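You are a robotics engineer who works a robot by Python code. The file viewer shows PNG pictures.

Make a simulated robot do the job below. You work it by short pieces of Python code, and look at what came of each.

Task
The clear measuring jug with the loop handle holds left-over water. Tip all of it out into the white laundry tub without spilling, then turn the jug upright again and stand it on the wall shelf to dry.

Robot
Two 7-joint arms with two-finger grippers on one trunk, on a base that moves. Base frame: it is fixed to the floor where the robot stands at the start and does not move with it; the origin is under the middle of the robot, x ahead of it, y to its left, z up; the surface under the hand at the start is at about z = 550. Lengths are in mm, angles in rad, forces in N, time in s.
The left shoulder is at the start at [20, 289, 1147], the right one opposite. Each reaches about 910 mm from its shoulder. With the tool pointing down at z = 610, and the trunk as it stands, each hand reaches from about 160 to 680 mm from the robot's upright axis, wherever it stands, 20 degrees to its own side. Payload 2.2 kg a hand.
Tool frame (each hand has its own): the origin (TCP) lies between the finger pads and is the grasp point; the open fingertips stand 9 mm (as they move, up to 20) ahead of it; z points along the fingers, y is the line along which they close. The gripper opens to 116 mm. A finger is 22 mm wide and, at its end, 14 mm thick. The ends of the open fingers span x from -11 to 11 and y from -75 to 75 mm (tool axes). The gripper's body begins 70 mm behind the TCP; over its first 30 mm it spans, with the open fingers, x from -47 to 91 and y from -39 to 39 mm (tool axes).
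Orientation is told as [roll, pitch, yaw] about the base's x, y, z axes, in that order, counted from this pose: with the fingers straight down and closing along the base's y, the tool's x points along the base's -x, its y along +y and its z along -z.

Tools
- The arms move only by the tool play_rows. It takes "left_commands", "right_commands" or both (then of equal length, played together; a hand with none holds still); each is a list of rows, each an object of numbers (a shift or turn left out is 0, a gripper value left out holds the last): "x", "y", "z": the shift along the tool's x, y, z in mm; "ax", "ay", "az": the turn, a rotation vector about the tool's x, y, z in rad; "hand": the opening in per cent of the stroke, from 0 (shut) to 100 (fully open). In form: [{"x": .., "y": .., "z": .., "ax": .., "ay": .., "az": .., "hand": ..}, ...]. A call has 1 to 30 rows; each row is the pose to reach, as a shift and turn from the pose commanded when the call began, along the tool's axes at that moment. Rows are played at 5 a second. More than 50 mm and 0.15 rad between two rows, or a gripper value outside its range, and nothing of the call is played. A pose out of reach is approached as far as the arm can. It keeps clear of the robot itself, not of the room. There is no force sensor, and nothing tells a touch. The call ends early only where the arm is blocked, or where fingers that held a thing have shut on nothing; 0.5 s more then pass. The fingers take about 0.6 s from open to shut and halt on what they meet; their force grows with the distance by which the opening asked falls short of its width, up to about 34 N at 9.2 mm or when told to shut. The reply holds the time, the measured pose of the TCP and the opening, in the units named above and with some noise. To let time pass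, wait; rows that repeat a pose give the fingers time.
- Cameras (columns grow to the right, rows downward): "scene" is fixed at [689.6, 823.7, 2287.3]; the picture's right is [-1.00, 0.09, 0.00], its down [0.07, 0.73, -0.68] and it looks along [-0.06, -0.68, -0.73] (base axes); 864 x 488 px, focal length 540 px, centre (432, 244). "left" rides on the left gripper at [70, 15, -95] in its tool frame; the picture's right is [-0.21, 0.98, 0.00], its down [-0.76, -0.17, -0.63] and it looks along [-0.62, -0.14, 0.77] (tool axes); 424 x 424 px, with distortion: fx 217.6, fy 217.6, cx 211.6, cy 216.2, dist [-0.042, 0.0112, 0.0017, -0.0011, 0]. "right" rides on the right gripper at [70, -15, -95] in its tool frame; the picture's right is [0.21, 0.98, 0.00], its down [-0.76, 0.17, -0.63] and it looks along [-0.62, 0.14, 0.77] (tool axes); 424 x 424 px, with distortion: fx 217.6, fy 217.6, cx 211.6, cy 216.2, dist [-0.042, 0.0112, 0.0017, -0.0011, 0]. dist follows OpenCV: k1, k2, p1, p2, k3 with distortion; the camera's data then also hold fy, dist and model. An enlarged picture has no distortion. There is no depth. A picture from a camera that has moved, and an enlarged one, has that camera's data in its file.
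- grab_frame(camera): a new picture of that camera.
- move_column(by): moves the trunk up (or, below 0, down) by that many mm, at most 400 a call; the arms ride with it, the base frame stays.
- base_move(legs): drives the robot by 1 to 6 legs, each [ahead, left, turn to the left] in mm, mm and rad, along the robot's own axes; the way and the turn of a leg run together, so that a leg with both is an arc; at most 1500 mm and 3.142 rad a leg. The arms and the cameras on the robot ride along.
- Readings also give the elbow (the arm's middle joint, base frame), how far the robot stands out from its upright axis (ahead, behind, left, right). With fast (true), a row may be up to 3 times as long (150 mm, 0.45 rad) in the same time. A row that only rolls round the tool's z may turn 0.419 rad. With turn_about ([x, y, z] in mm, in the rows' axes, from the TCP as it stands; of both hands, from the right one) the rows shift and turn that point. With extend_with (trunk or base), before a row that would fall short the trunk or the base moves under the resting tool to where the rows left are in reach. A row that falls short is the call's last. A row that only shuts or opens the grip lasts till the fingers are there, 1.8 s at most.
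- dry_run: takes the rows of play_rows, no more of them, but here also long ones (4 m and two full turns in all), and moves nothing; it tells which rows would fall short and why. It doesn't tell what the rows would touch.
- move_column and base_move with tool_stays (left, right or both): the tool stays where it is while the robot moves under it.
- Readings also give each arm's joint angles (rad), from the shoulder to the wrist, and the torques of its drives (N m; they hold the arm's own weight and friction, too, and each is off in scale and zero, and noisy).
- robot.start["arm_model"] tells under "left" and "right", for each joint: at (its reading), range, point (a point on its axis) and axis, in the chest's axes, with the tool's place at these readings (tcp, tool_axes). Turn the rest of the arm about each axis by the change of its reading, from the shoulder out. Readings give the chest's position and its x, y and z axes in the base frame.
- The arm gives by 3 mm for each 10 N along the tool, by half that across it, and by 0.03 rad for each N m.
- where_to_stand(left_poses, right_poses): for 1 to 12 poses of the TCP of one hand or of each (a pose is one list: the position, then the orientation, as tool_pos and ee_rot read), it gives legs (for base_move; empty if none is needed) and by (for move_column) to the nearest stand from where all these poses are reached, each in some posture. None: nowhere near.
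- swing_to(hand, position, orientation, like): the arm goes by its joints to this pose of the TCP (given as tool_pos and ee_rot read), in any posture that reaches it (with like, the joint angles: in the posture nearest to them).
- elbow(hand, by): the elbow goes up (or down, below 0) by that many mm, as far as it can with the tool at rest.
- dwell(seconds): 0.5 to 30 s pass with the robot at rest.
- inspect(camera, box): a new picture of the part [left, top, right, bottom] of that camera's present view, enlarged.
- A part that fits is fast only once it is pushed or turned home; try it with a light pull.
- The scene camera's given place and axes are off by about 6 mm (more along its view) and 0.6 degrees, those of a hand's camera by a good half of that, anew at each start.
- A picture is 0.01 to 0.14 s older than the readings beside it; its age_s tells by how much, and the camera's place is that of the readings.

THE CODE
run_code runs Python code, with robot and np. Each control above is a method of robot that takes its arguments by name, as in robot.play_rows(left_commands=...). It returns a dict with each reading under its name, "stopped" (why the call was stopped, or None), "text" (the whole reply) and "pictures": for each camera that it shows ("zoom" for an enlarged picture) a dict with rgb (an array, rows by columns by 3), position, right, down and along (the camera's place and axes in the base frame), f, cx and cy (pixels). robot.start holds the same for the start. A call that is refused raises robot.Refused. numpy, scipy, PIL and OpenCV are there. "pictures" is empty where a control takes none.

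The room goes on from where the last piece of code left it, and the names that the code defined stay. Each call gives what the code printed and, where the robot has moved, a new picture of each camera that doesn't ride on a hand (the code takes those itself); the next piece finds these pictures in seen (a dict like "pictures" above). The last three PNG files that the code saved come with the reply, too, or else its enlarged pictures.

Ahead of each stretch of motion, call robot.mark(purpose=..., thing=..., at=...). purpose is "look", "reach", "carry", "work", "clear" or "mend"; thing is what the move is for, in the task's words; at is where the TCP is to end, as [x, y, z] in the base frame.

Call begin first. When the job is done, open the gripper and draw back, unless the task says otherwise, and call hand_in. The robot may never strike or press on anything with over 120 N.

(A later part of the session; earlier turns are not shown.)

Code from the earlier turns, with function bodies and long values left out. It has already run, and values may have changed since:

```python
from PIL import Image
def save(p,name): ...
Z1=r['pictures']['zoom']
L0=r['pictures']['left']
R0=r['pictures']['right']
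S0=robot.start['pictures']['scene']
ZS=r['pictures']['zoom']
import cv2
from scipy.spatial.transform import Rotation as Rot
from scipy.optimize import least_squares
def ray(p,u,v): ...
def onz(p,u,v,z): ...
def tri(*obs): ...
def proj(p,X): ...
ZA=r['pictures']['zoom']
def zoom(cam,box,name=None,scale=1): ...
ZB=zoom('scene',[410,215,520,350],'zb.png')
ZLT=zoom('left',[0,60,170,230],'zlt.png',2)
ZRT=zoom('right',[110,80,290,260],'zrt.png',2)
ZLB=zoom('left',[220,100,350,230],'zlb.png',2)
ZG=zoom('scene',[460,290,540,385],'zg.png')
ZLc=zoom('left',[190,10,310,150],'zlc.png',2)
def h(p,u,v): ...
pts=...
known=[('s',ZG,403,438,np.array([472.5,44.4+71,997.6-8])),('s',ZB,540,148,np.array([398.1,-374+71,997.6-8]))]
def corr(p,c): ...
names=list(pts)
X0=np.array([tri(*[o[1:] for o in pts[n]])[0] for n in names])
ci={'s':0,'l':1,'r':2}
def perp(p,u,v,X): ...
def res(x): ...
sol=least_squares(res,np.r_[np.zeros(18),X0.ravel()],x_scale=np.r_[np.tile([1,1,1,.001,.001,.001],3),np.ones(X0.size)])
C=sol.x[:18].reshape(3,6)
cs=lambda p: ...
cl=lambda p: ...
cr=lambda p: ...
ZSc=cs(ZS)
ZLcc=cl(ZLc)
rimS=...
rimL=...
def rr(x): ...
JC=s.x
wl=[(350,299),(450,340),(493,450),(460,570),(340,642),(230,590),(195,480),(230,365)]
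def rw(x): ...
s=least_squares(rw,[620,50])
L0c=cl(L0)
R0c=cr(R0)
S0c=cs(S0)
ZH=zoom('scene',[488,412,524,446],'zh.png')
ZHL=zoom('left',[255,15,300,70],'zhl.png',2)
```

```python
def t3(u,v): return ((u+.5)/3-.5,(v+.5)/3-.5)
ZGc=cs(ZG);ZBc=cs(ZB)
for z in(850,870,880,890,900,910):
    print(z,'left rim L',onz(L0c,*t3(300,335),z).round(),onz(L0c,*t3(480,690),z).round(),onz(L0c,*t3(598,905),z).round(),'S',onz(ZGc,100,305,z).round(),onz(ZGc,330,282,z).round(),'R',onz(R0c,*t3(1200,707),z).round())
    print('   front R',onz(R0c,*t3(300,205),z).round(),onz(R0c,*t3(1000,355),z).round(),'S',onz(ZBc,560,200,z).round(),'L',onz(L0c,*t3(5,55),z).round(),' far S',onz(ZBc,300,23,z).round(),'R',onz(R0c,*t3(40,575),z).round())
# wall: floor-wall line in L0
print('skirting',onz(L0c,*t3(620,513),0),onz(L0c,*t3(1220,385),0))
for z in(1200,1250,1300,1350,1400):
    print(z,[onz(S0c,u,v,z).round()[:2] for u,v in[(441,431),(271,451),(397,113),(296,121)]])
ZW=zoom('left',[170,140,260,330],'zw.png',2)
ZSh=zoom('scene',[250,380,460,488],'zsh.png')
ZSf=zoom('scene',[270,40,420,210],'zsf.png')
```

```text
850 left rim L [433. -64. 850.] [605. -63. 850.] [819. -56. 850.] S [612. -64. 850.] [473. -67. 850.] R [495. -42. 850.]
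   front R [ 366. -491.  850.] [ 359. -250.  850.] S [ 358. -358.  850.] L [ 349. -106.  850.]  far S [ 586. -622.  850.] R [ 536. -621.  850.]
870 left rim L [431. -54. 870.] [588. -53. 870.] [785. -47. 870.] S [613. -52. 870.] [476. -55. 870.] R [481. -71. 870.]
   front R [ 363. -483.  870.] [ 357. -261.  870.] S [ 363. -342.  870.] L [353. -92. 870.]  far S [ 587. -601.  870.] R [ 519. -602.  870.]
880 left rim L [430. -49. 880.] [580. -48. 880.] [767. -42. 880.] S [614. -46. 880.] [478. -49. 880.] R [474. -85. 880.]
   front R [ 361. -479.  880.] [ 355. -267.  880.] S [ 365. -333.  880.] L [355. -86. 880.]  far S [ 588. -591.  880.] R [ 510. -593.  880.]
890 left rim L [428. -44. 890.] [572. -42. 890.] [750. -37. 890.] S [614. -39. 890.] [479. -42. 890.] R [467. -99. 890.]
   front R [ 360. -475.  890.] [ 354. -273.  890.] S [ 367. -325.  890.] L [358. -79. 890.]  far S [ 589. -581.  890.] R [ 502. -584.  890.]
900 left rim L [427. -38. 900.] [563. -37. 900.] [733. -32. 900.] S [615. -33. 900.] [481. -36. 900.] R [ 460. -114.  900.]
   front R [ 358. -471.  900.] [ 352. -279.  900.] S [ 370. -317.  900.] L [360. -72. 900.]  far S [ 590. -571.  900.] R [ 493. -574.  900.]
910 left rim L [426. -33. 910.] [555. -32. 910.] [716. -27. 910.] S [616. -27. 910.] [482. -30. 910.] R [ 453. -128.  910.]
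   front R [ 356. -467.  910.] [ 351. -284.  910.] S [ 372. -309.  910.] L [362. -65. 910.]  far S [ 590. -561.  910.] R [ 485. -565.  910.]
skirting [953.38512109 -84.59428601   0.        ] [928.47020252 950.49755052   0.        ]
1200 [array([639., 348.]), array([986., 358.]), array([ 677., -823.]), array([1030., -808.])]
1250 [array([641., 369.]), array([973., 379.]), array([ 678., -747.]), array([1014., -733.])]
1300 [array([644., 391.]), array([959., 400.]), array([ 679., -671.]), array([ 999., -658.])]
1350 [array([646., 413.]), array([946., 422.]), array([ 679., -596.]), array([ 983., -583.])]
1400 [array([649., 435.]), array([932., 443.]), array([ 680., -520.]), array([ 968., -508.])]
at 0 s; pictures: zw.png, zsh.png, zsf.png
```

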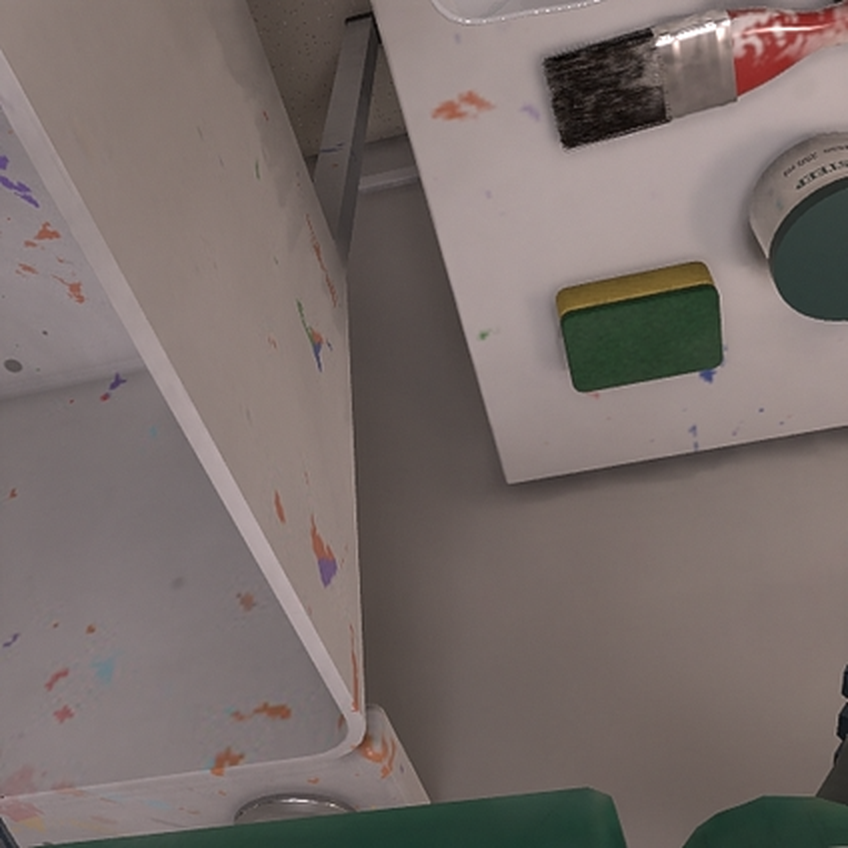

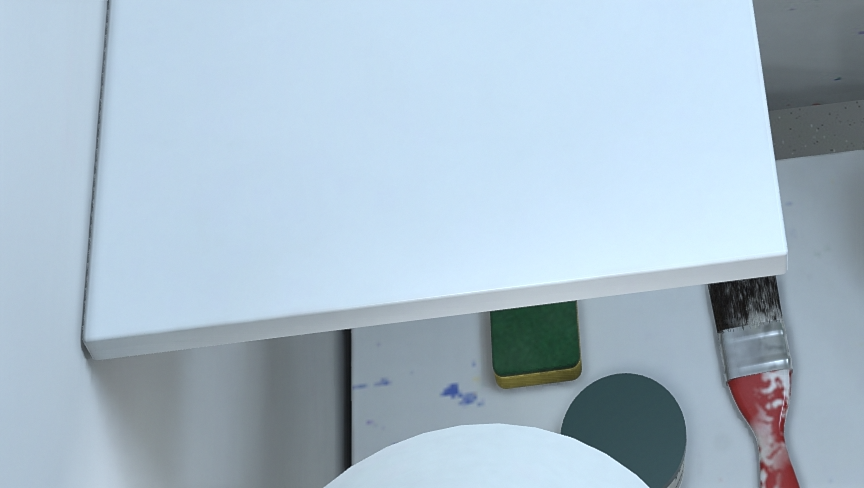

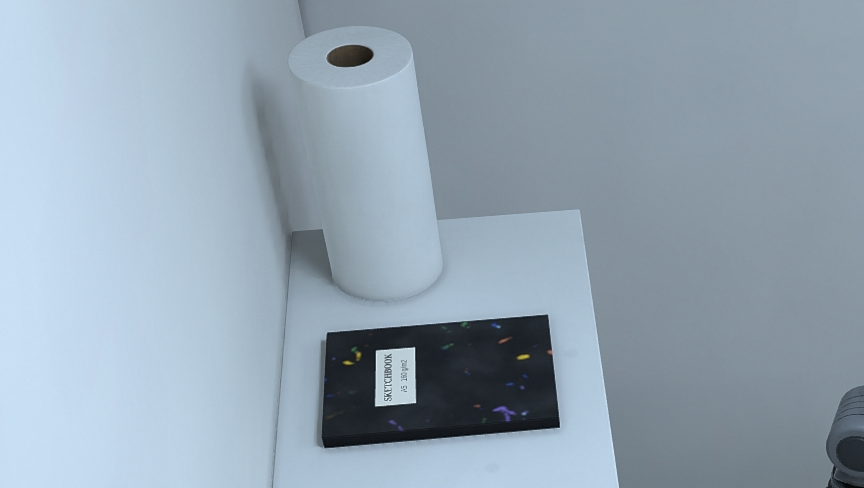

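```python
ZHc=cs(ZH);ZHLc=cl(ZHL)
c0=np.array([JC[0],JC[1],0])
for z in (738,733,728):
    A=[onz(ZHLc,*h(0,u,v)[1:],z) for u,v in[(200,608),(325,385),(400,232)]]
    B=[onz(ZHLc,*h(0,u,v)[1:],z) for u,v in[(397,738),(520,535),(605,380)]]
    m=(A[1]+B[1])/2-c0; print(z,np.degrees(np.arctan2(m[1],m[0])),np.degrees(np.arctan2(*(A[1]-A[0])[1::-1])),np.degrees(np.arctan2(*(B[1]-B[0])[1::-1])))
th=np.radians(139)
er=np.array([np.cos(th),np.sin(th),0]);et=np.array([np.sin(th),-np.cos(th),0]) # et toward +x+y
def onplane(p,u,v,P,n):
    o,d=ray(p,u,v);return o+d*((P-o)@n)/(d@n)
def rtz(X): return np.array([(X-c0)@er,(X-c0)@et,X[2]]).round(1)
print([rtz(a) for a in A],[rtz(b) for b in B])
print('inner near',[rtz(onplane(ZHc,u,v,c0+9*et,et)) for u,v in[(305,192),(360,225),(410,258),(437,290),(446,312),(425,385),(404,462)]])
print('outer far',[rtz(onplane(ZHc,u,v,c0-9*et,et)) for u,v in[(362,108),(420,140),(470,175),(505,215),(520,250),(518,285),(485,370),(455,450)]])
print('tip',rtz(np.array([413.5,157.8,621.5])),rtz(np.array([406.6,158.4,729.4])))
ZSfc=cs(ZSf)
for z in(1280,1315,1350):
    P=[onz(ZSfc,u,v,z) for u,v in[(327,333),(548,315),(559,421),(323,439)]]
    print(z,[round(np.linalg.norm(P[i]-P[(i+1)%4]),1) for i in range(4)],np.round(P[2]))
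# pads in tool frame
def Rtool(rpy): return Rot.from_euler('xyz',rpy).as_matrix()@np.diag([-1.,1,-1])
T0=np.array(robot.start['left_tool_pos']);Rt0=Rtool(robot.start['left_ee_rot'])
for (u,v) in [(275,610),(335,688),(329,835),(240,755)]:
    X=onplane(L0,*t3(u,v),T0+np.array([0,-57,0]),np.array([0,1.,0]));print((Rt0.T@(X-T0)).round(1))
print('easel',onz(R0c,*t3(1215,275),0),onz(L0c,*t3(1140,540),0),onz(L0c,*t3(1140,540),600))
print('drawer bar', tri((cs(Z1),545,348),(ZLcc,)+h(0,283,75)[1:]),tri((cs(Z1),545,348),(ZLcc,)+h(0,312,30)[1:]),onz(cs(Z1),545,348,520))
```

```text
738 139.67277796549308 138.81074327183688 138.7841290805448
733 138.86109344148312 138.81074327183683 138.78412908054483
728 138.06131759118236 138.81074327183677 138.7841290805448
[array([ 60.1, -10.1, 728. ]), array([ 78.4, -10. , 728. ]), array([ 89.7, -10.8, 728. ])] [array([ 61.2,  12.5, 728. ]), array([ 78.6,  12.6, 728. ]), array([ 90.8,  11.9, 728. ])]
inner near [array([ 56.8,   9. , 726.7]), array([ 70.,   9., 728.]), array([ 82. ,   9. , 727.9]), array([ 89.2,   9. , 721.8]), array([ 92.1,   9. , 714.9]), array([ 91.2,   9. , 676.9]), array([ 90.4,   9. , 635.8])]
outer far [array([ 58.7,  -9. , 737.4]), array([ 72.5,  -9. , 739.7]), array([ 84.6,  -9. , 738.6]), array([ 93.9,  -9. , 731.4]), array([ 98.7,  -9. , 720.7]), array([100.1,  -9. , 705.3]), array([ 97.4,  -9. , 658.8]), array([ 95.1,  -9. , 613.5])]
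tip [ 92.8   2.2 621.5] [ 98.4  -1.9 729.4]
1280 [np.float64(231.1), np.float64(170.7), np.float64(229.5), np.float64(167.0)] [ 717. -338. 1280.]
1315 [np.float64(223.0), np.float64(164.8), np.float64(221.5), np.float64(161.2)] [ 716. -298. 1315.]
1350 [np.float64(215.0), np.float64(158.9), np.float64(213.5), np.float64(155.4)] [ 715. -258. 1350.]
[ 23.6 -57.   -8.5]
[  4.2 -57.   -7.2]
[ -9.7 -57.  -29.8]
[ 14.4 -57.  -32.5]
easel [294.35953445 502.36365311   0.        ] [1219.29314253  893.88505278    0.        ] [770.31464827 435.48854876 600.        ]
drawer bar (array([361.7, 105.7, 483.1]), [13.1, 13.1]) (array([359.1, 114.2, 499.5]), [7.1, 7.1]) [356.05702258 123.86088538 520.        ]
at 0 s; pictures: none, as the robot has not moved
```

```python
ZR2=zoom('right',[324,40,424,140],'zr2.png',2)
ZL2=zoom('left',[284,0,424,140],'zl2.png',2)
ZS2=zoom('scene',[440,420,580,488],'zs2.png')
```

```text
at 0 s; pictures: zr2.png, zl2.png, zs2.png
```

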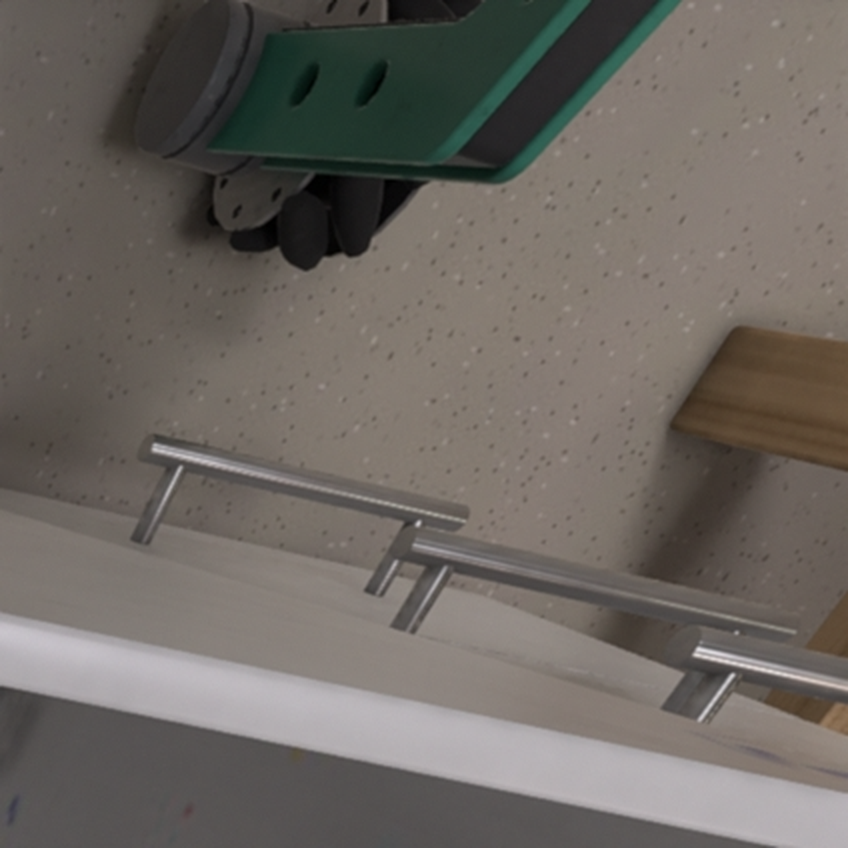

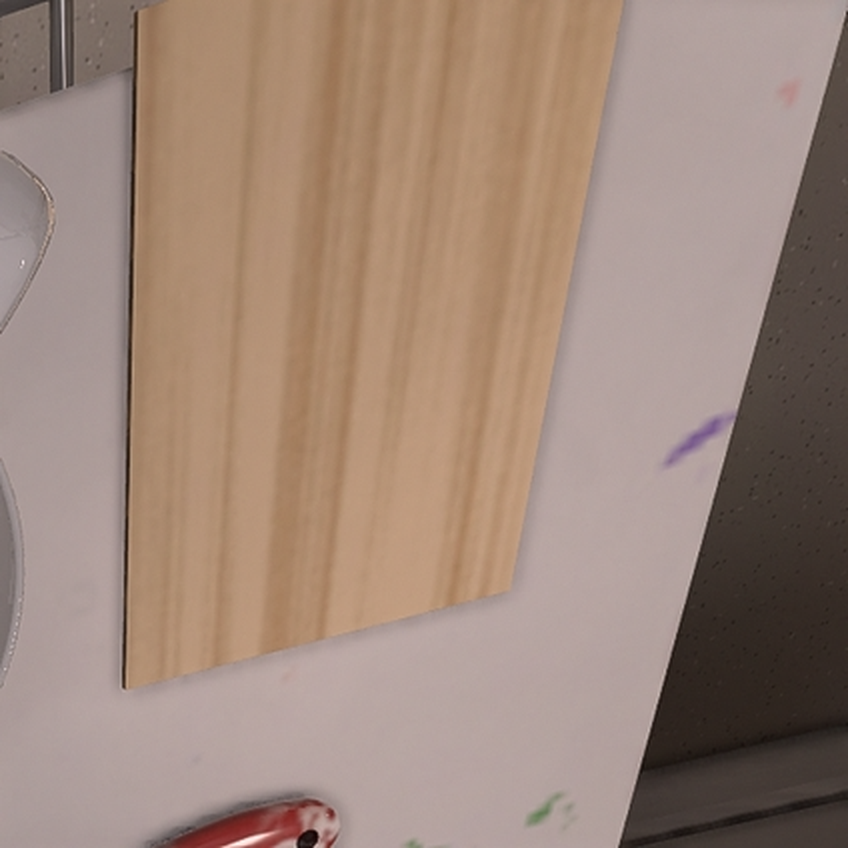

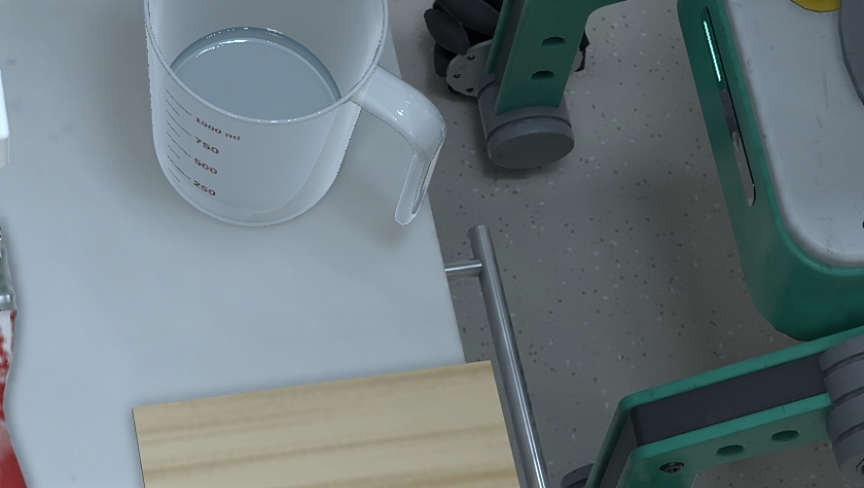

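```python
ZR3=zoom('right',[344,200,424,350],'zr3.png',2)
ZL3=zoom('left',[344,110,424,290],'zl3.png',2)
ZS3=zoom('scene',[150,440,260,488],'zs3.png')
ZR2c=cr(ZR2)
print(onz(ZR2c,*h(0,672,428)[1:],0),onz(ZR2c,*h(0,738,328)[1:],0))
for P in([290,510,0],[290,510,100],[310,510,100],[310,525,100]): print(P,proj(ZR2c,np.array(P))*2)
```

```text
[293.38860523 496.73133908   0.        ] [246.00386464 494.82323432   0.        ]
[290, 510, 0] [[696.45804649 426.5243732 ]]
[290, 510, 100] [[838.19007303 459.47130267]]
[310, 510, 100] [[805.55372395 502.5517215 ]]
[310, 525, 100] [[829.78376757 509.56564421]]
at 0 s; pictures: zr3.png, zl3.png, zs3.png
```

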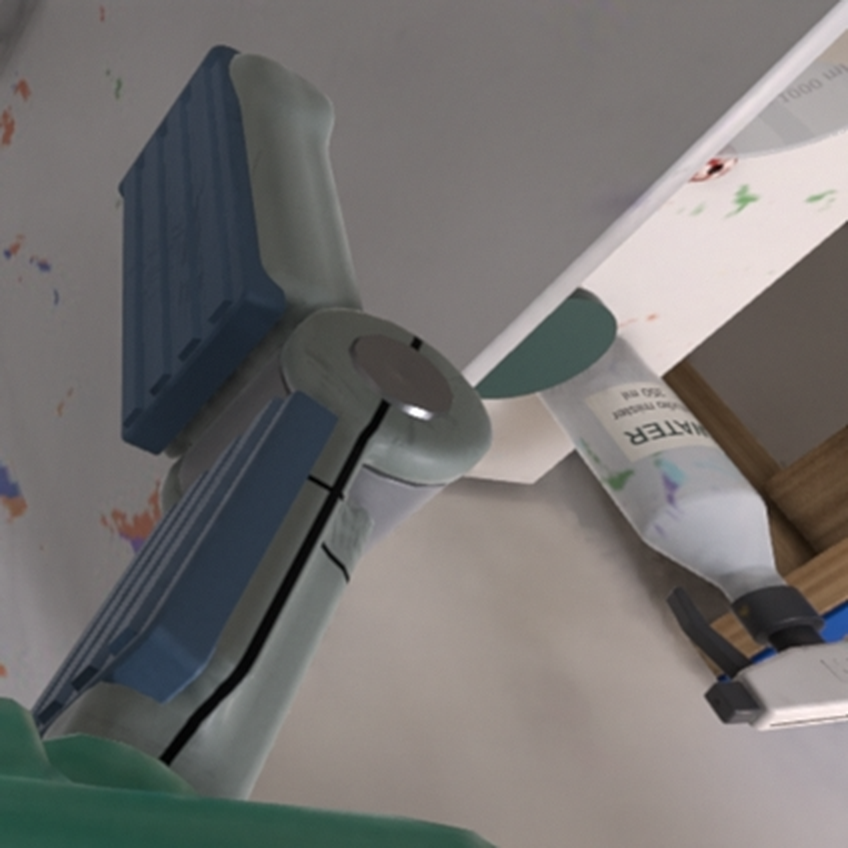

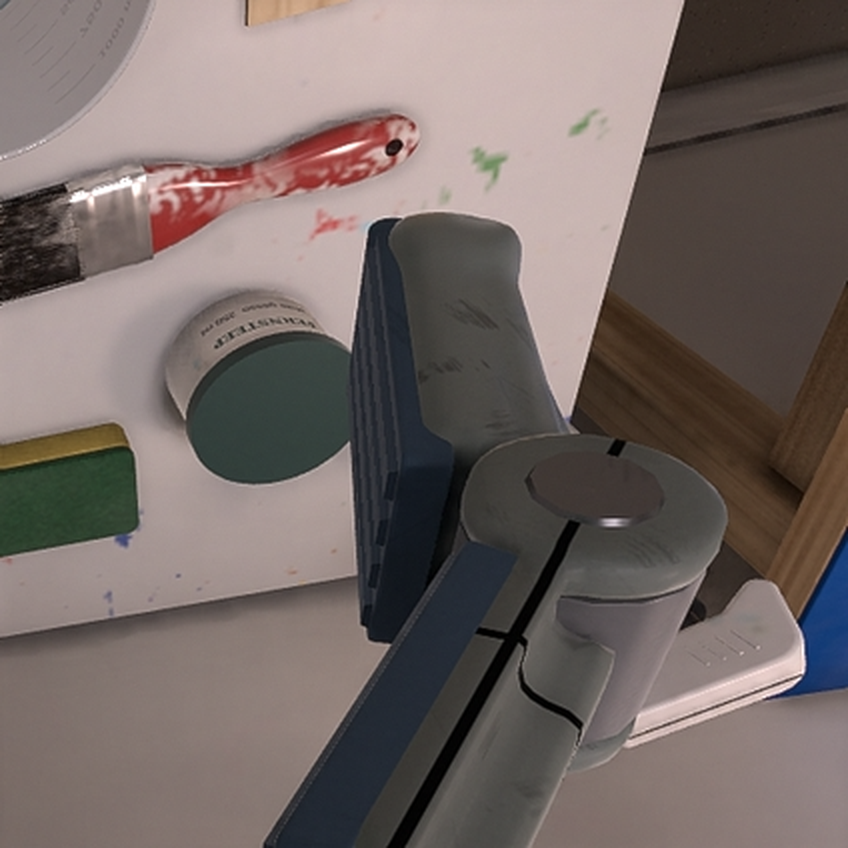

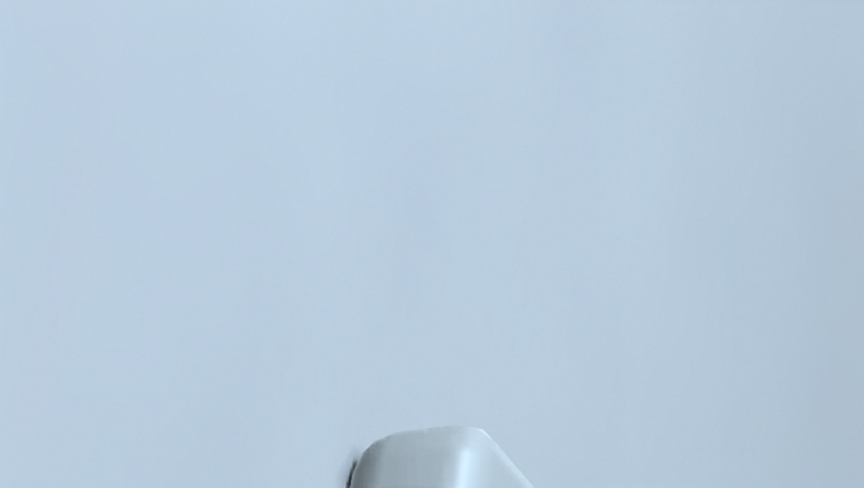

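```python
ZL3c=cl(ZL3);ZR3c=cr(ZR3)
print('crossbar',tri(h(ZL3c,773,465),h(ZR3c,768,485)))
print('canvas',tri(h(ZL3c,775,697),h(ZR3c,735,672)))
print('ledge',tri(h(ZL3c,745,640),h(ZR3c,697,640)))
AM=robot.start['arm_model']['left']
q0=np.array(AM['at']);PT=np.array(AM['point']);AX=np.array(AM['axis']);AX/=np.linalg.norm(AX,axis=1)[:,None]
RG=np.array(AM['range']);TA=np.array(AM['tool_axes']).T
CH=np.array(robot.start['chest position']);CA=np.array(robot.start['chest axes']).T
def fk(q):
    R=np.eye(3);t=np.zeros(3);P=[];A=[]
    for i in range(7):
        P.append(R@PT[i]+t);A.append(R@AX[i])
        Ri=Rot.from_rotvec(AX[i]*(q[i]-q0[i])).as_matrix()
        t=t+R@(PT[i]-Ri@PT[i]);R=R@Ri
    return CH+CA@(R@np.array(AM['tcp'])+t),CA@R@TA,CH+np.array(P)@CA.T,np.array(A)@CA.T
print(fk(q0)[:3])
def ik(p,R,qi,it=60,ew=None):
    q=qi.copy()
    for k in range(it):
        t,Rq,P,A=fk(q)
        e=np.r_[(p-t)/300,Rot.from_matrix(R@Rq.T).as_rotvec()]
        if np.linalg.norm(e)<1e-4:break
        J=np.r_[np.cross(A,t-P).T/300,A.T]
        mid=RG.mean(1);hr=(RG[:,1]-RG[:,0])/2
        W=np.diag(np.clip(1-((q-mid)/hr)**4,.02,1))
        dq=W@J.T@np.linalg.solve(J@W@J.T+1e-4*np.eye(6),e)
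        dq*=min(1,.3/np.abs(dq).max())
        q=np.clip(q+dq,RG[:,0]+.02,RG[:,1]-.02)
    return q,np.linalg.norm(e)
def Rg(head,pitch,camup=False):
    hd=np.radians(head);a=np.radians(pitch)
    z=np.array([np.cos(hd)*np.cos(a),np.sin(hd)*np.cos(a),-np.sin(a)])
    y=np.array([-np.sin(hd),np.cos(hd),0])*(-1 if camup else 1)
    return np.c_[np.cross(y,z),y,z]
G=c0+er*92+[0,0,722]
rng=np.random.default_rng(0)
for cu in(False,True):
    out=[]
    for k in range(25):
        q,e=ik(G,Rg(-41,0,cu),rng.uniform(RG[:,0],RG[:,1]))
        if e<1e-3: out.append((fk(q)[2][3].round(),q.round(2)))
    print(cu)
    for o in sorted(out,key=lambda o:o[0][1]):print(o)
```

```text
crossbar (array([847.1, 518.8, 648.3]), [0.1, 0.1])
canvas (array([921.6, 479.5, 744.9]), [2.5, 2.5])
ledge (array([935.3, 496.5, 706.5]), [6.5, 6.5])
(array([ 467.97238,   45.4139 , 1001.75297]), array([[-1.00002775e+00, -1.08880000e-04,  3.80000000e-03],
       [-1.88750000e-04,  1.00000360e+00, -9.00000000e-04],
       [-3.80030000e-03, -8.99630000e-04, -1.00003135e+00]]), array([[  19.80296,  215.0988 , 1147.06801],
       [  19.80259,  287.99895, 1147.07736],
       [  87.11709,  273.47145, 1231.80786],
       [ 263.28457,  222.90085, 1411.48306],
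       [ 343.10216,  162.0748 , 1361.79571],
       [ 467.2405 ,   45.6025 , 1209.35927],
       [ 467.437  ,   45.585  , 1154.35764]]))
False
(array([ 366.,  247., 1038.]), array([ 1.35, -0.12, -0.12,  1.79, -0.63,  1.99, -0.18]))
(array([ 369.,  288., 1040.]), array([ 1.36, -0.  , -0.01,  1.79,  2.38, -1.9 ,  2.85]))
(array([ 362.,  354., 1036.]), array([ 1.34,  0.2 ,  0.16,  1.79,  2.19, -1.74,  2.71]))
(array([ 347.,  400., 1029.]), array([ 1.31,  0.34,  0.3 ,  1.79, -1.08,  1.61, -0.51]))
(array([  0., 480., 837.]), array([-0.14,  0.6 ,  2.51,  1.79,  0.22, -0.26, -2.98]))
(array([291., 482., 998.]), array([ 1.15,  0.61,  0.65,  1.79, -1.31,  1.3 , -0.64]))
(array([  4., 484., 839.]), array([-0.13,  0.62,  2.49,  1.79, -2.84,  0.27,  0.1 ]))
(array([ 60., 523., 870.]), array([ 0.08,  0.77,  2.15,  1.79, -2.13,  0.42, -0.47]))
(array([208., 533., 953.]), array([ 0.82,  0.82,  1.15,  1.79, -1.54,  0.96, -0.69]))
(array([106., 539., 896.]), array([ 0.3 ,  0.84,  1.85,  1.79, -1.86,  0.58, -0.62]))
(array([162., 543., 927.]), array([ 0.59,  0.86,  1.47,  1.79, -1.67,  0.78, -0.69]))
True
(array([ 366.,  246., 1038.]), array([ 1.35, -0.12, -0.12,  1.79,  2.52, -1.99, -0.18]))
(array([ 343.,  408., 1027.]), array([ 1.3 ,  0.36,  0.33,  1.79, -1.1 ,  1.58,  2.61]))
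(array([ 313.,  457., 1011.]), array([ 1.22,  0.53,  0.52,  1.79, -1.23,  1.41,  2.54]))
(array([ -6., 473., 833.]), array([-0.16,  0.58,  2.55,  1.79,  0.08, -0.26,  0.29]))
(array([241., 519., 971.]), array([ 0.96,  0.76,  0.95,  1.79,  1.69, -1.08, -0.68]))
(array([182., 540., 938.]), array([ 0.69,  0.84,  1.33,  1.79, -1.61,  0.86,  2.45]))
(array([140., 543., 915.]), array([ 0.47,  0.86,  1.62,  1.79,  1.4 , -0.7 , -0.67]))
at 0 s; pictures: none, as the robot has not moved
```

```python
from scipy.spatial.transform import Slerp
def rows_from(poses,p0,R0_,hands=None):
    rows=[]
    for i,(p,R) in enumerate(poses):
        d=R0_.T@(np.array(p)-p0);a=Rot.from_matrix(R0_.T@R).as_rotvec()
        r=dict(x=float(d[0]),y=float(d[1]),z=float(d[2]),ax=float(a[0]),ay=float(a[1]),az=float(a[2]))
        if hands is not None and hands[i] is not None:r['hand']=float(hands[i])
        rows.append(r)
    return rows
def rpy(R): return Rot.from_matrix(R@np.diag([-1.,1,-1])).as_euler('xyz')
cmd_p=T0.copy();cmd_R=Rt0.copy()
for pit in(0,15,30):
    Rp=Rg(-41,pit);pre=G-Rp[:,2]*70
    r=robot.dry_run(left_commands=rows_from([(pre,Rp),(G,Rp)],cmd_p,cmd_R));print(pit,r['text'],[k for k in r])
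print(robot.where_to_stand(left_poses=[list(G)+list(rpy(Rg(-41,10)))])['text'])
```

```text
0 left hand would fall short: row 1, 2 (row 1: joint 5 at its end (1 is at the shoulder); short by 159.0 mm and 0.785 rad; another posture of the arm reaches the last pose; with extend_with the robot looks for a place from which the rows are in reach) ['stopped', 'text', 'left hand would fall short', 'pictures']
15 left hand would fall short: row 1, 2 (row 1: joint 3, 5 at its end (1 is at the shoulder); short by 97.0 mm and 0.436 rad; another posture of the arm reaches the last pose; with extend_with the robot looks for a place from which the rows are in reach) ['stopped', 'text', 'left hand would fall short', 'pictures']
30 every row is in reach ['stopped', 'text', 'every row is in reach', 'pictures']
legs: []
by: 0.0
at 0 s; pictures: scene
```

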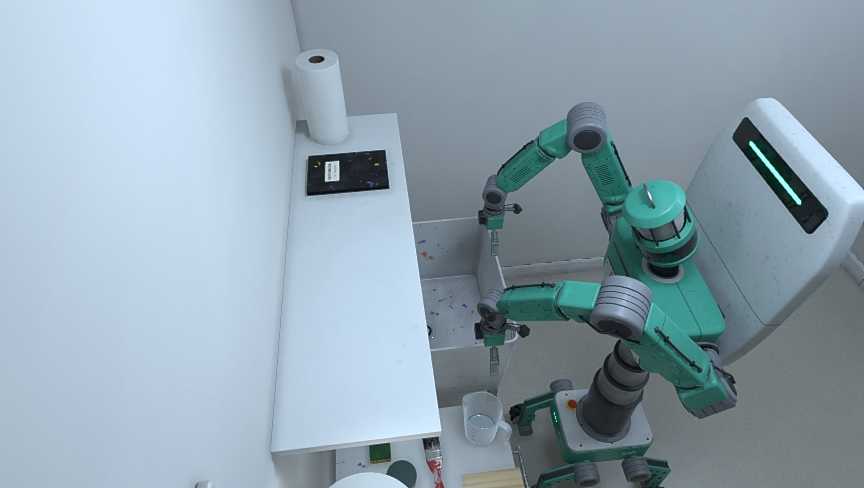

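```python
for nm,p,lst in[('L-',L0,[(t3(275,610),11),(t3(335,688),-11),(t3(329,835),-11),(t3(250,750),11)]),('L+',ZL3,[(h(0,372,222)[1:],11),(h(0,350,375)[1:],-11),(h(0,362,625)[1:],-11),(h(0,398,455)[1:],11)])]:
    for (u,v),x in lst:
        X=onplane(p,u,v,T0+Rt0[:,0]*x,Rt0[:,0]);print(nm,(Rt0.T@(X-T0)).round(1))
def sm(t): t=np.clip(t,0,1);return t*t*(3-2*t)
def bez(P,t):
    P=[np.array(p,float) for p in P]
    while len(P)>1:P=[a*(1-t)+b*t for a,b in zip(P[:-1],P[1:])]
    return P[0]
def sim(poses,q,pr=True,every=2):
    for i,(p,R) in enumerate(poses):
        q,e=ik(np.array(p),R,q)
        if pr and (i%every==0 or i==len(poses)-1):
            P=fk(q)[2];print(i,np.round(p),q.round(2),'el',P[3].round(),'wr',P[5].round(),round(e,3))
    return q
pit=20
Rp=Rg(-41,pit);pre=G-Rp[:,2]*60
def appr(n=18):
    ps=[]
    for i in range(1,n+1):
        t=i/n;s=sm(t)*.5+t*.5
        p=bez([T0,[400,190,990],pre+[-15,25,110],pre],s)
        ps.append((p,Rg(-41*sm(s/0.6),90+(pit-90)*sm((s-.1)/.9))))
    return ps
ps=appr()
q=sim(ps,q0)
print(robot.dry_run(left_commands=rows_from(ps+[(G,Rp)],cmd_p,cmd_R))['text'])
```

```text
L- [ 11.  -75.7  14.1]
L- [-11.  -73.2  12.7]
L- [-11.  -58.2 -28.8]
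L- [ 11.  -59.9 -27.9]
L+ [11.  69.1 15.7]
L+ [-11.   69.3  16.1]
L+ [-11.   53.7 -26.1]
L+ [ 11.   53.9 -26.3]
0 [466.  58. 996.] [ 2.47 -0.12  0.55  1.72 -0.34 -0.82  0.74] el [ 264.  230. 1413.] wr [ 466.   58. 1204.] 0.0
2 [448.  92. 989.] [ 2.51 -0.05  0.52  1.85 -0.39 -0.75  0.67] el [ 256.  253. 1424.] wr [ 447.   92. 1197.] 0.0
4 [427. 128. 973.] [ 2.56  0.    0.47  2.03 -0.51 -0.57  0.58] el [ 244.  275. 1435.] wr [ 412.  131. 1180.] 0.0
6 [406. 159. 946.] [ 2.61 -0.02  0.33  2.26 -0.72 -0.16  0.52] el [ 230.  270. 1445.] wr [ 360.  183. 1147.] 0.0
8 [388. 182. 908.] [ 2.53 -0.24  0.05  2.45 -0.77  0.56  0.34] el [ 247.  199. 1418.] wr [ 309.  245. 1090.] 0.0
10 [376. 196. 865.] [ 2.21 -0.24 -0.13  2.49 -0.65  1.17  0.03] el [ 323.  204. 1333.] wr [ 269.  292. 1011.] 0.021
12 [369. 201. 822.] [ 1.89 -0.16 -0.18  2.42 -0.64  1.57 -0.14] el [ 372.  237. 1229.] wr [236. 317. 931.] 0.0
14 [367. 199. 783.] [ 1.68 -0.09 -0.17  2.28 -0.67  1.74 -0.23] el [ 384.  262. 1156.] wr [224. 324. 866.] 0.0
16 [369. 195. 753.] [ 1.57 -0.06 -0.14  2.18 -0.68  1.78 -0.26] el [ 383.  270. 1117.] wr [222. 323. 825.] 0.0
17 [370. 193. 743.] [ 1.55 -0.06 -0.14  2.14 -0.67  1.78 -0.26] el [ 382.  270. 1107.] wr [223. 321. 814.] 0.0
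every row is in reach
at 0 s; pictures: scene
```

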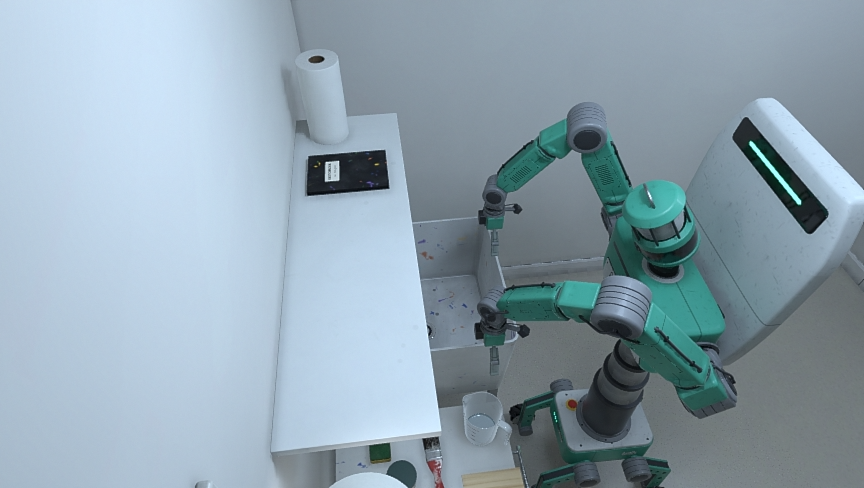

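```python
pit=15
Rp=Rg(-41,pit);G=c0+er*86+[0,0,727];pre=G-Rp[:,2]*62
def appr(n=16):
    ps=[]
    for i in range(1,n+1):
        t=i/n;s=sm(t)*.5+t*.5
        p=bez([T0,[455,120,940],pre+[12,-5,95],pre],s)
        ps.append((p,Rg(-41*sm(s/0.9),90+(pit-90)*(.5*sm((s-.1)/.9)+.5*np.clip((s-.1)/.9,0,1)))))
    return ps
def steps(ps,p0,R0_):
    a=[(p0,R0_)]+list(ps)
    return round(max(np.linalg.norm(np.array(b[0])-x[0]) for x,b in zip(a,a[1:])),1),round(max(Rot.from_matrix(x[1].T@b[1]).magnitude() for x,b in zip(a,a[1:])),3)
ps=appr(18)
q=sim(ps,q0);print(steps(ps,cmd_p,cmd_R))
print(robot.dry_run(left_commands=rows_from(ps+[(G,Rp)],cmd_p,cmd_R))['text'])
# rest of the job, coarse
rest=[(G,Rp),(G+[20,0,100],Rp),(G+[60,-20,250],Rp),(G+[70,-60,330],Rp),(np.array([470,-90,1050]),Rp),(np.array([520,-130,1080]),Rg(-41,60)),(np.array([570,-170,1050]),Rg(-41,100)),(np.array([620,-220,1030]),Rg(-41,135)),(np.array([540,-140,1080]),Rg(-41,80)),(np.array([450,-60,1150]),Rp),(np.array([450,0,1470]),Rp),(np.array([700,100,1440]),Rg(-20,15))]
print(robot.dry_run(left_commands=rows_from(ps[1::2]+rest,cmd_p,cmd_R))['text'])
_=sim(rest,q,every=1)
```

```text
0 [471.  52. 992.] [ 2.45 -0.13  0.55  1.69 -0.34 -0.82  0.74] el [ 268.  225. 1407.] wr [ 471.   52. 1200.] 0.0
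2 [464.  71. 975.] [ 2.46 -0.11  0.52  1.77 -0.38 -0.74  0.72] el [ 269.  233. 1408.] wr [ 461.   71. 1183.] 0.0
4 [453.  95. 951.] [ 2.5  -0.13  0.46  1.94 -0.48 -0.49  0.73] el [ 257.  229. 1418.] wr [ 425.   98. 1156.] 0.0
6 [438. 120. 920.] [ 2.56 -0.26  0.32  2.16 -0.62 -0.03  0.77] el [ 238.  185. 1422.] wr [ 374.  137. 1117.] 0.0
8 [420. 144. 884.] [ 2.46 -0.38  0.16  2.36 -0.34  0.56  0.36] el [ 255.  148. 1389.] wr [ 319.  189. 1060.] 0.0
10 [403. 164. 847.] [ 2.17 -0.38 -0.02  2.43 -0.38  1.16  0.14] el [ 317.  154. 1312.] wr [276. 245. 989.] 0.0
12 [389. 178. 810.] [ 1.85 -0.36 -0.2   2.36 -0.47  1.62  0.04] el [ 358.  165. 1212.] wr [249. 289. 917.] 0.0
14 [379. 187. 778.] [ 1.62 -0.33 -0.28  2.24 -0.5   1.87 -0.01] el [ 368.  180. 1134.] wr [233. 313. 855.] 0.0
16 [373. 190. 752.] [ 1.49 -0.27 -0.29  2.13 -0.51  1.97 -0.06] el [ 369.  198. 1090.] wr [223. 321. 811.] 0.0
17 [372. 191. 743.] [ 1.46 -0.25 -0.28  2.09 -0.52  1.98 -0.08] el [ 369.  206. 1077.] wr [221. 323. 797.] 0.0
(np.float64(23.3), 0.149)
left hand would fall short: row 15, 16, 17, 18 (row 15: joint 3, 5 at its end (1 is at the shoulder); short by 17.0 mm and 0.07 rad; another posture of the arm reaches the last pose; with extend_with the robot looks for a place from which the rows are in reach)
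left hand would fall short: row 8, 9, 14, 16, 17, 18 (row 8: joint 3, 5 at its end (1 is at the shoulder); short by 31.0 mm and 0.122 rad; another posture of the arm reaches the last pose; with extend_with the robot looks for a place from which the rows are in reach)
0 [417. 152. 727.] [ 1.47 -0.38 -0.29  1.96 -0.37  1.85  0.07] el [ 356.  161. 1082.] wr [266. 283. 781.] 0.0
1 [437. 152. 827.] [ 1.77 -0.38 -0.23  2.19 -0.45  1.81  0.1 ] el [ 359.  159. 1186.] wr [286. 283. 881.] 0.0
2 [477. 132. 977.] [ 2.3  -0.38 -0.11  2.35 -0.55  1.54  0.26] el [ 294.  156. 1349.] wr [ 326.  263. 1031.] 0.0
3 [ 487.   92. 1057.] [ 2.6  -0.38  0.04  2.36 -0.55  1.29  0.37] el [ 221.  151. 1420.] wr [ 336.  223. 1111.] 0.0
4 [ 470  -90 1050] [ 2.57 -0.38  0.59  2.15 -0.02  0.99 -0.03] el [ 220.  136. 1412.] wr [ 319.   42. 1104.] 0.0
5 [ 520 -130 1080] [ 2.57 -0.36  0.62  1.48 -0.12 -0.48  0.07] el [ 221.  141. 1414.] wr [ 442.  -62. 1260.] 0.0
6 [ 570 -170 1050] [ 1.84 -0.31  1.23  0.39 -0.98 -1.78  0.18] el [ 349.  151. 1228.] wr [ 628.  -34. 1272.] 0.653
7 [ 620 -220 1030] [ 1.89 -0.26  1.23  0.39 -0.76 -1.88  0.28] el [ 350.  166. 1245.] wr [ 634.   -6. 1305.] 1.015
8 [ 540 -140 1080] [ 2.01 -0.24  1.26  0.94 -1.05 -1.35  0.39] el [ 337.  171. 1286.] wr [ 513. -116. 1284.] 0.0
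9 [ 450  -60 1150] [ 2.13  0.35  1.25  2.26 -2.73 -0.98  1.88] el [ 324.  386. 1324.] wr [ 299.   72. 1204.] 0.0
10 [ 450    0 1470] [ 2.82  0.46  1.16  1.76 -1.31 -0.53  0.87] el [ 139.  423. 1465.] wr [ 299.  132. 1524.] 0.0
11 [ 700  100 1440] [ 2.55  0.25  0.87  1.2  -1.28 -0.47  0.7 ] el [ 237.  355. 1433.] wr [ 512.  169. 1494.] 0.0
at 0 s; pictures: scene
```

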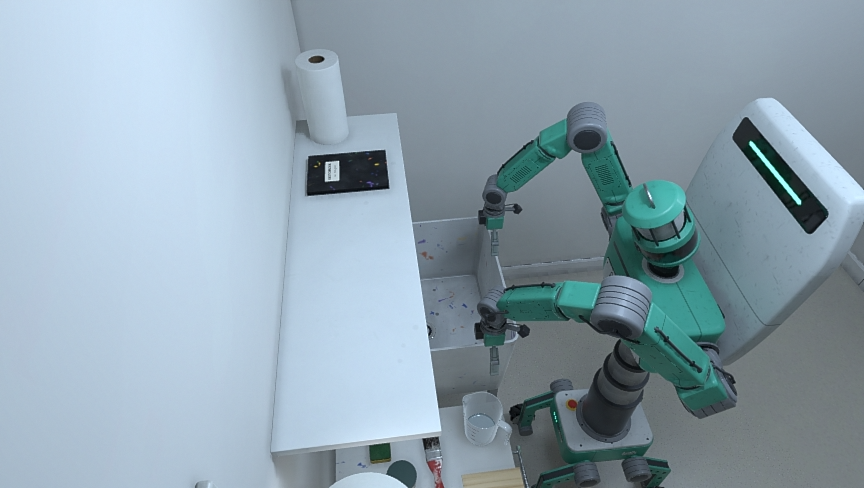

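```python
print('right wall foot',onz(R0c,*t3(185,100),0),onz(S0c,560,277,0),onz(S0c,850,282,0))
im=np.array(Image.fromarray(S0['rgb']).resize((1728,976),Image.LANCZOS))
for z,col in((0,(255,0,0)),):
    for dy in(0,-330):
        P=proj(S0c,np.array([[280,280+dy,z],[280,-280+dy,z],[-280,-280+dy,z],[-280,280+dy,z]]))*2
        cv2.polylines(im,[P.astype(np.int32)],True,col,1)
Image.fromarray(im).save('ov.png')
CH0=np.array(robot.start['chest position']);CH=CH0.copy()
q=q0.copy()
for d in np.linspace(0,330,12):
    CH=CH0+[0,-d,0];q,e=ik(T0,Rt0,q)
print(q.round(2))
def lip_pose(lip,head,phi,off=(-159,-14)):
    hd=np.radians(head);f=np.radians(phi);u=np.array([np.cos(hd),np.sin(hd),0])
    a,b=off
    return np.array(lip)+u*(a*np.cos(f)+b*np.sin(f))+np.array([0,0,-a*np.sin(f)+b*np.cos(f)]),Rg(head,pit+phi)
q=sim(ps,q,every=3)
rest=[(G,Rp),(G+[10,0,100],Rp),(G+[30,-10,250],Rp),(G+[50,-60,330],Rg(-55,pit)),lip_pose([520,-230,1060],-80,0),lip_pose([520,-250,980],-80,35),lip_pose([520,-260,880],-80,65),lip_pose([520,-260,850],-80,90),lip_pose([520,-255,850],-80,115),lip_pose([520,-260,880],-80,80),lip_pose([510,-250,1020],-75,35),(np.array([450,-60,1150]),Rg(-70,pit)),(np.array([450,0,1470]),Rg(-55,pit)),(np.array([700,0,1440]),Rg(-35,15))]
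_=sim(rest,q,every=1)
```

```text
right wall foot [ 417.21126135 -973.12842871    0.        ] [-155.65952906 -978.68755803    0.        ] [-1700.42686917  -798.1314474      0.        ]
[ 2.6   0.42  0.1   1.88 -0.59 -0.81  0.3 ]
0 [471.  52. 992.] [ 2.6   0.44  0.09  1.88 -0.6  -0.8   0.29] el [ 217.  109. 1415.] wr [ 471.   52. 1200.] 0.0
3 [459.  83. 964.] [ 2.61  0.5   0.01  1.95 -0.7  -0.66  0.23] el [ 209.  132. 1407.] wr [ 445.   84. 1171.] 0.0
6 [438. 120. 920.] [ 2.66  0.61 -0.2   2.12 -0.97 -0.22  0.13] el [ 184.  172. 1394.] wr [ 374.  137. 1117.] 0.0
9 [411. 155. 866.] [ 2.93  1.17 -0.49  2.12 -1.45 -0.08 -0.12] el [  75.  298. 1268.] wr [ 295.  218. 1026.] 0.0
12 [389. 178. 810.] [ 2.95  1.38 -0.73  1.88  0.73 -0.47 -2.66] el [  52.  319. 1189.] wr [249. 289. 917.] 0.0
15 [376. 189. 764.] [ 2.94  1.61 -0.77  1.65  0.61 -0.75 -2.69] el [  35.  321. 1108.] wr [227. 318. 831.] 0.0
17 [372. 191. 743.] [ 2.95  1.7  -0.76  1.55  0.55 -0.83 -2.69] el [  29.  316. 1074.] wr [221. 323. 797.] 0.0
0 [417. 152. 727.] [ 2.95  1.9  -0.55  1.53  0.22 -0.66 -2.46] el [  21.  297. 1012.] wr [266. 283. 781.] 0.0
1 [427. 152. 827.] [ 2.91  1.59 -0.56  1.77  0.6  -0.62 -2.61] el [  41.  322. 1120.] wr [276. 283. 881.] 0.0
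2 [447. 142. 977.] [ 2.93  1.1  -0.58  1.99  1.05 -0.74 -2.68] el [  78.  290. 1288.] wr [ 296.  273. 1031.] 0.0
3 [ 467.   92. 1057.] [ 2.88  0.96 -0.38  1.94  0.84 -0.86 -2.37] el [  99.  262. 1334.] wr [ 352.  256. 1111.] 0.0
4 [ 492.  -73. 1046.] [ 2.38  0.87  0.28  1.85  0.63 -0.88 -2.23] el [ 208.  232. 1300.] wr [ 458.  124. 1100.] 0.0
5 [ 496. -114. 1060.] [ 2.62  0.34  0.11  1.89  0.52 -0.75 -1.87] el [ 217.   77. 1431.] wr [ 473.   18. 1219.] 0.0
6 [ 506. -181. 1018.] [ 2.58 -0.23  0.08  1.75  0.45 -0.79 -1.52] el [ 234. -127. 1430.] wr [ 500. -146. 1223.] 0.0
7 [ 518. -246. 1009.] [ 2.43 -0.38  0.28  1.42 -0.13 -1.1  -0.88] el [ 260. -185. 1382.] wr [ 527. -299. 1210.] 0.0
8 [ 529. -309. 1000.] [ 1.94 -0.38  0.78  0.84 -0.96 -1.85 -0.49] el [ 335. -198. 1247.] wr [ 553. -440. 1159.] 0.0
9 [ 513. -219. 1034.] [ 2.32  0.13  0.74  1.56 -0.73 -1.15 -0.51] el [ 301.  -17. 1379.] wr [ 516. -237. 1241.] 0.0
10 [ 474. -116. 1100.] [ 2.44  0.92  0.79  1.98 -0.68 -0.78 -0.72] el [ 191.  234. 1315.] wr [ 440.   12. 1259.] 0.0
11 [ 450  -60 1150] [ 2.3   1.39  0.94  2.1  -0.35 -0.62 -1.14] el [  98.  312. 1193.] wr [ 381.  128. 1204.] 0.0
12 [ 450    0 1470] [ 2.73  1.14  1.19  1.6  -0.57 -0.99 -0.38] el [ 103.  276. 1306.] wr [ 335.  164. 1524.] 0.0
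13 [ 700    0 1440] [ 2.42  0.68  1.03  1.02 -0.51 -0.71 -0.52] el [ 230.  167. 1360.] wr [ 536.  115. 1494.] 0.0
at 0 s; pictures: ov.png
```

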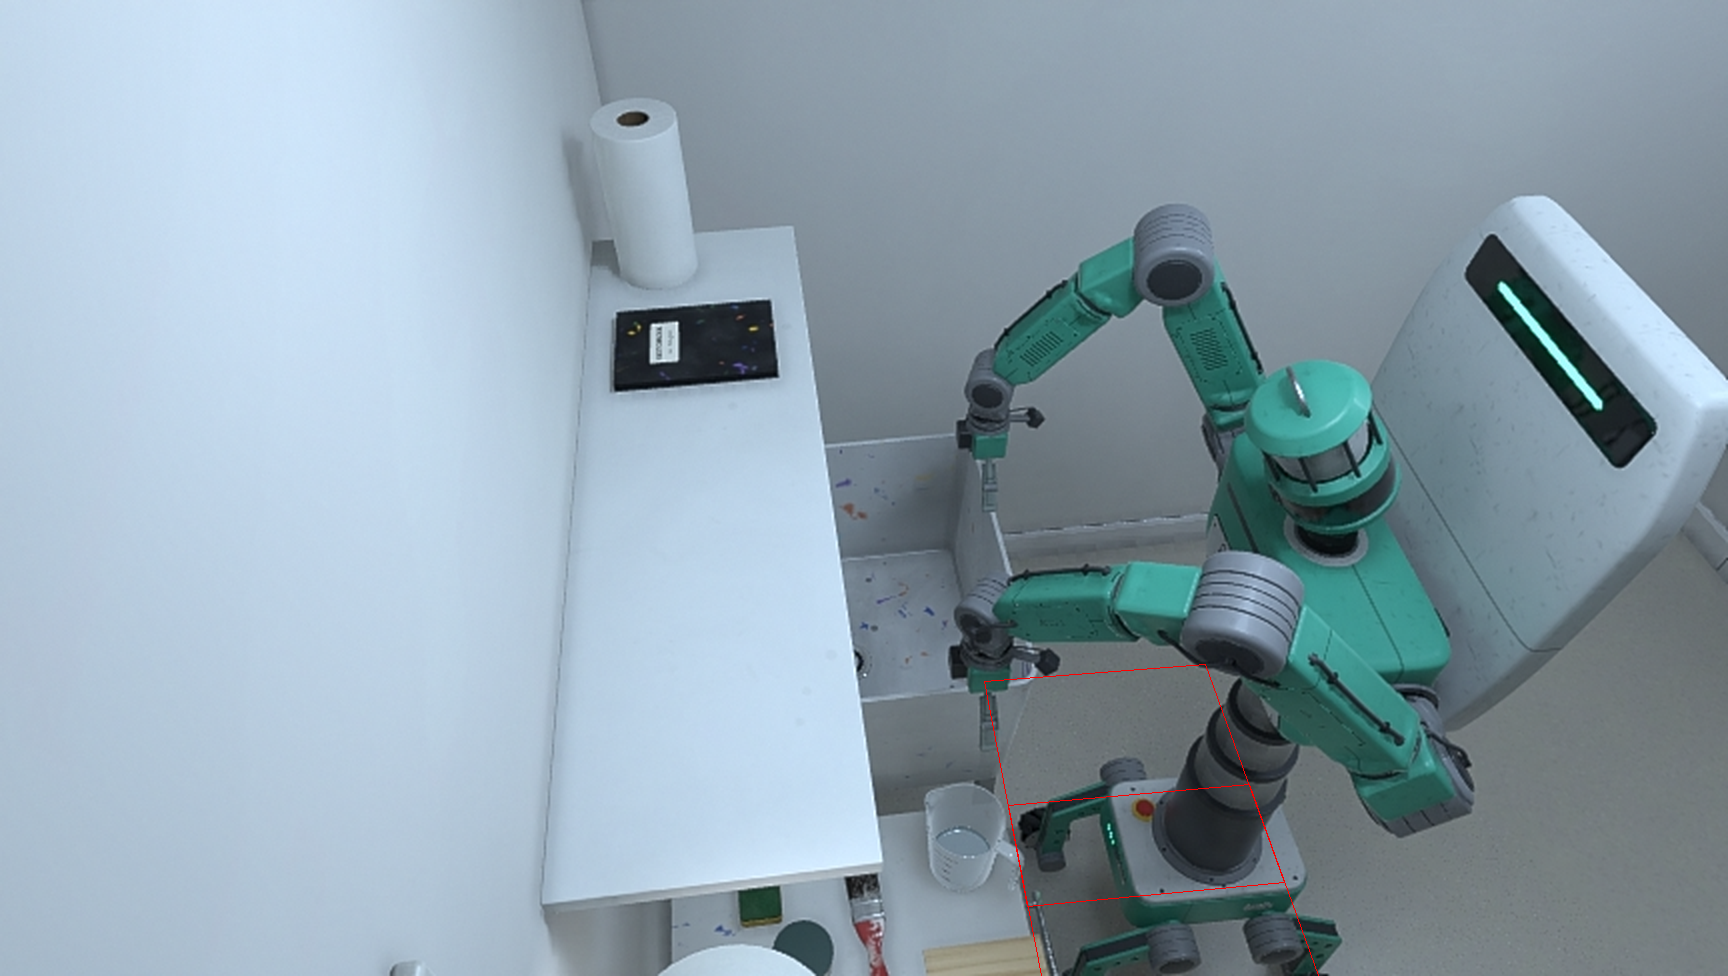

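```python
robot.mark(purpose='reach',thing='clear measuring jug',at=[float(v) for v in G])
r=robot.base_move(legs=[[0,-350,0]],tool_stays='left');print(r['text'])
def upd(r):
    global CH,CA,qn,last
    last=r;CH=np.array(r['chest position']);CA=np.array(r['chest axes']).T;qn=np.array(r['left_joint angles'])
upd(r)
cmd_p=np.array(r['left_tool_pos']);cmd_R=Rtool(r['left_ee_rot'])
print(robot.dry_run(left_commands=rows_from(ps+[(G,Rp)],cmd_p,cmd_R))['text'])
print(robot.dry_run(left_commands=rows_from(ps[1::2]+rest,cmd_p,cmd_R))['text'])
R1=robot.grab_frame(camera='right')['pictures']['right'];Image.fromarray(R1['rgb']).resize((848,848),Image.LANCZOS).save('r1.png')
L1=robot.grab_frame(camera='left')['pictures']['left'];Image.fromarray(L1['rgb']).resize((848,848),Image.LANCZOS).save('l1.png')
```

```text
time: 7.7
left_tool_pos: [471.9, 46.0, 998.3]
left_ee_rot: [0.0, 0.001, -0.001]
left_width: 114.2
left_joint angles: [2.628, 0.478, 0.086, 1.878, -0.635, -0.838, 0.29]
left_joint torques: [15.78, -7.45, 5.26, -5.27, 0.16, -0.15, -0.14]
left_elbow: [208.8, 102.4, 1414.3]
right_tool_pos: [398.2, -725.3, 999.4]
right_ee_rot: [0.001, 0.001, -0.003]
right_width: 114.4
right_joint angles: [2.733, 0.007, -0.257, 2.149, 0.173, -0.6, -0.38]
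right_joint torques: [12.55, -2.48, -2.22, -3.33, -0.05, -0.06, 0.1]
right_elbow: [189.4, -650.5, 1467.7]
trunk travel left (down, up): [-290.0, 200.0]
robot x, y, heading: [-0.5, -348.4, -0.001]
stands out: [526.0, 276.0, 528.0, 448.0]
chest position: [4.2, -351.6, 1146.1]
chest axes: [[1.0, -0.0023, -0.0035], [0.0023, 1.0, -0.0007], [0.0035, 0.0007, 1.0]]
every row is in reach
every row is in reach
at 8 s; pictures: scene, r1.png, l1.png
```

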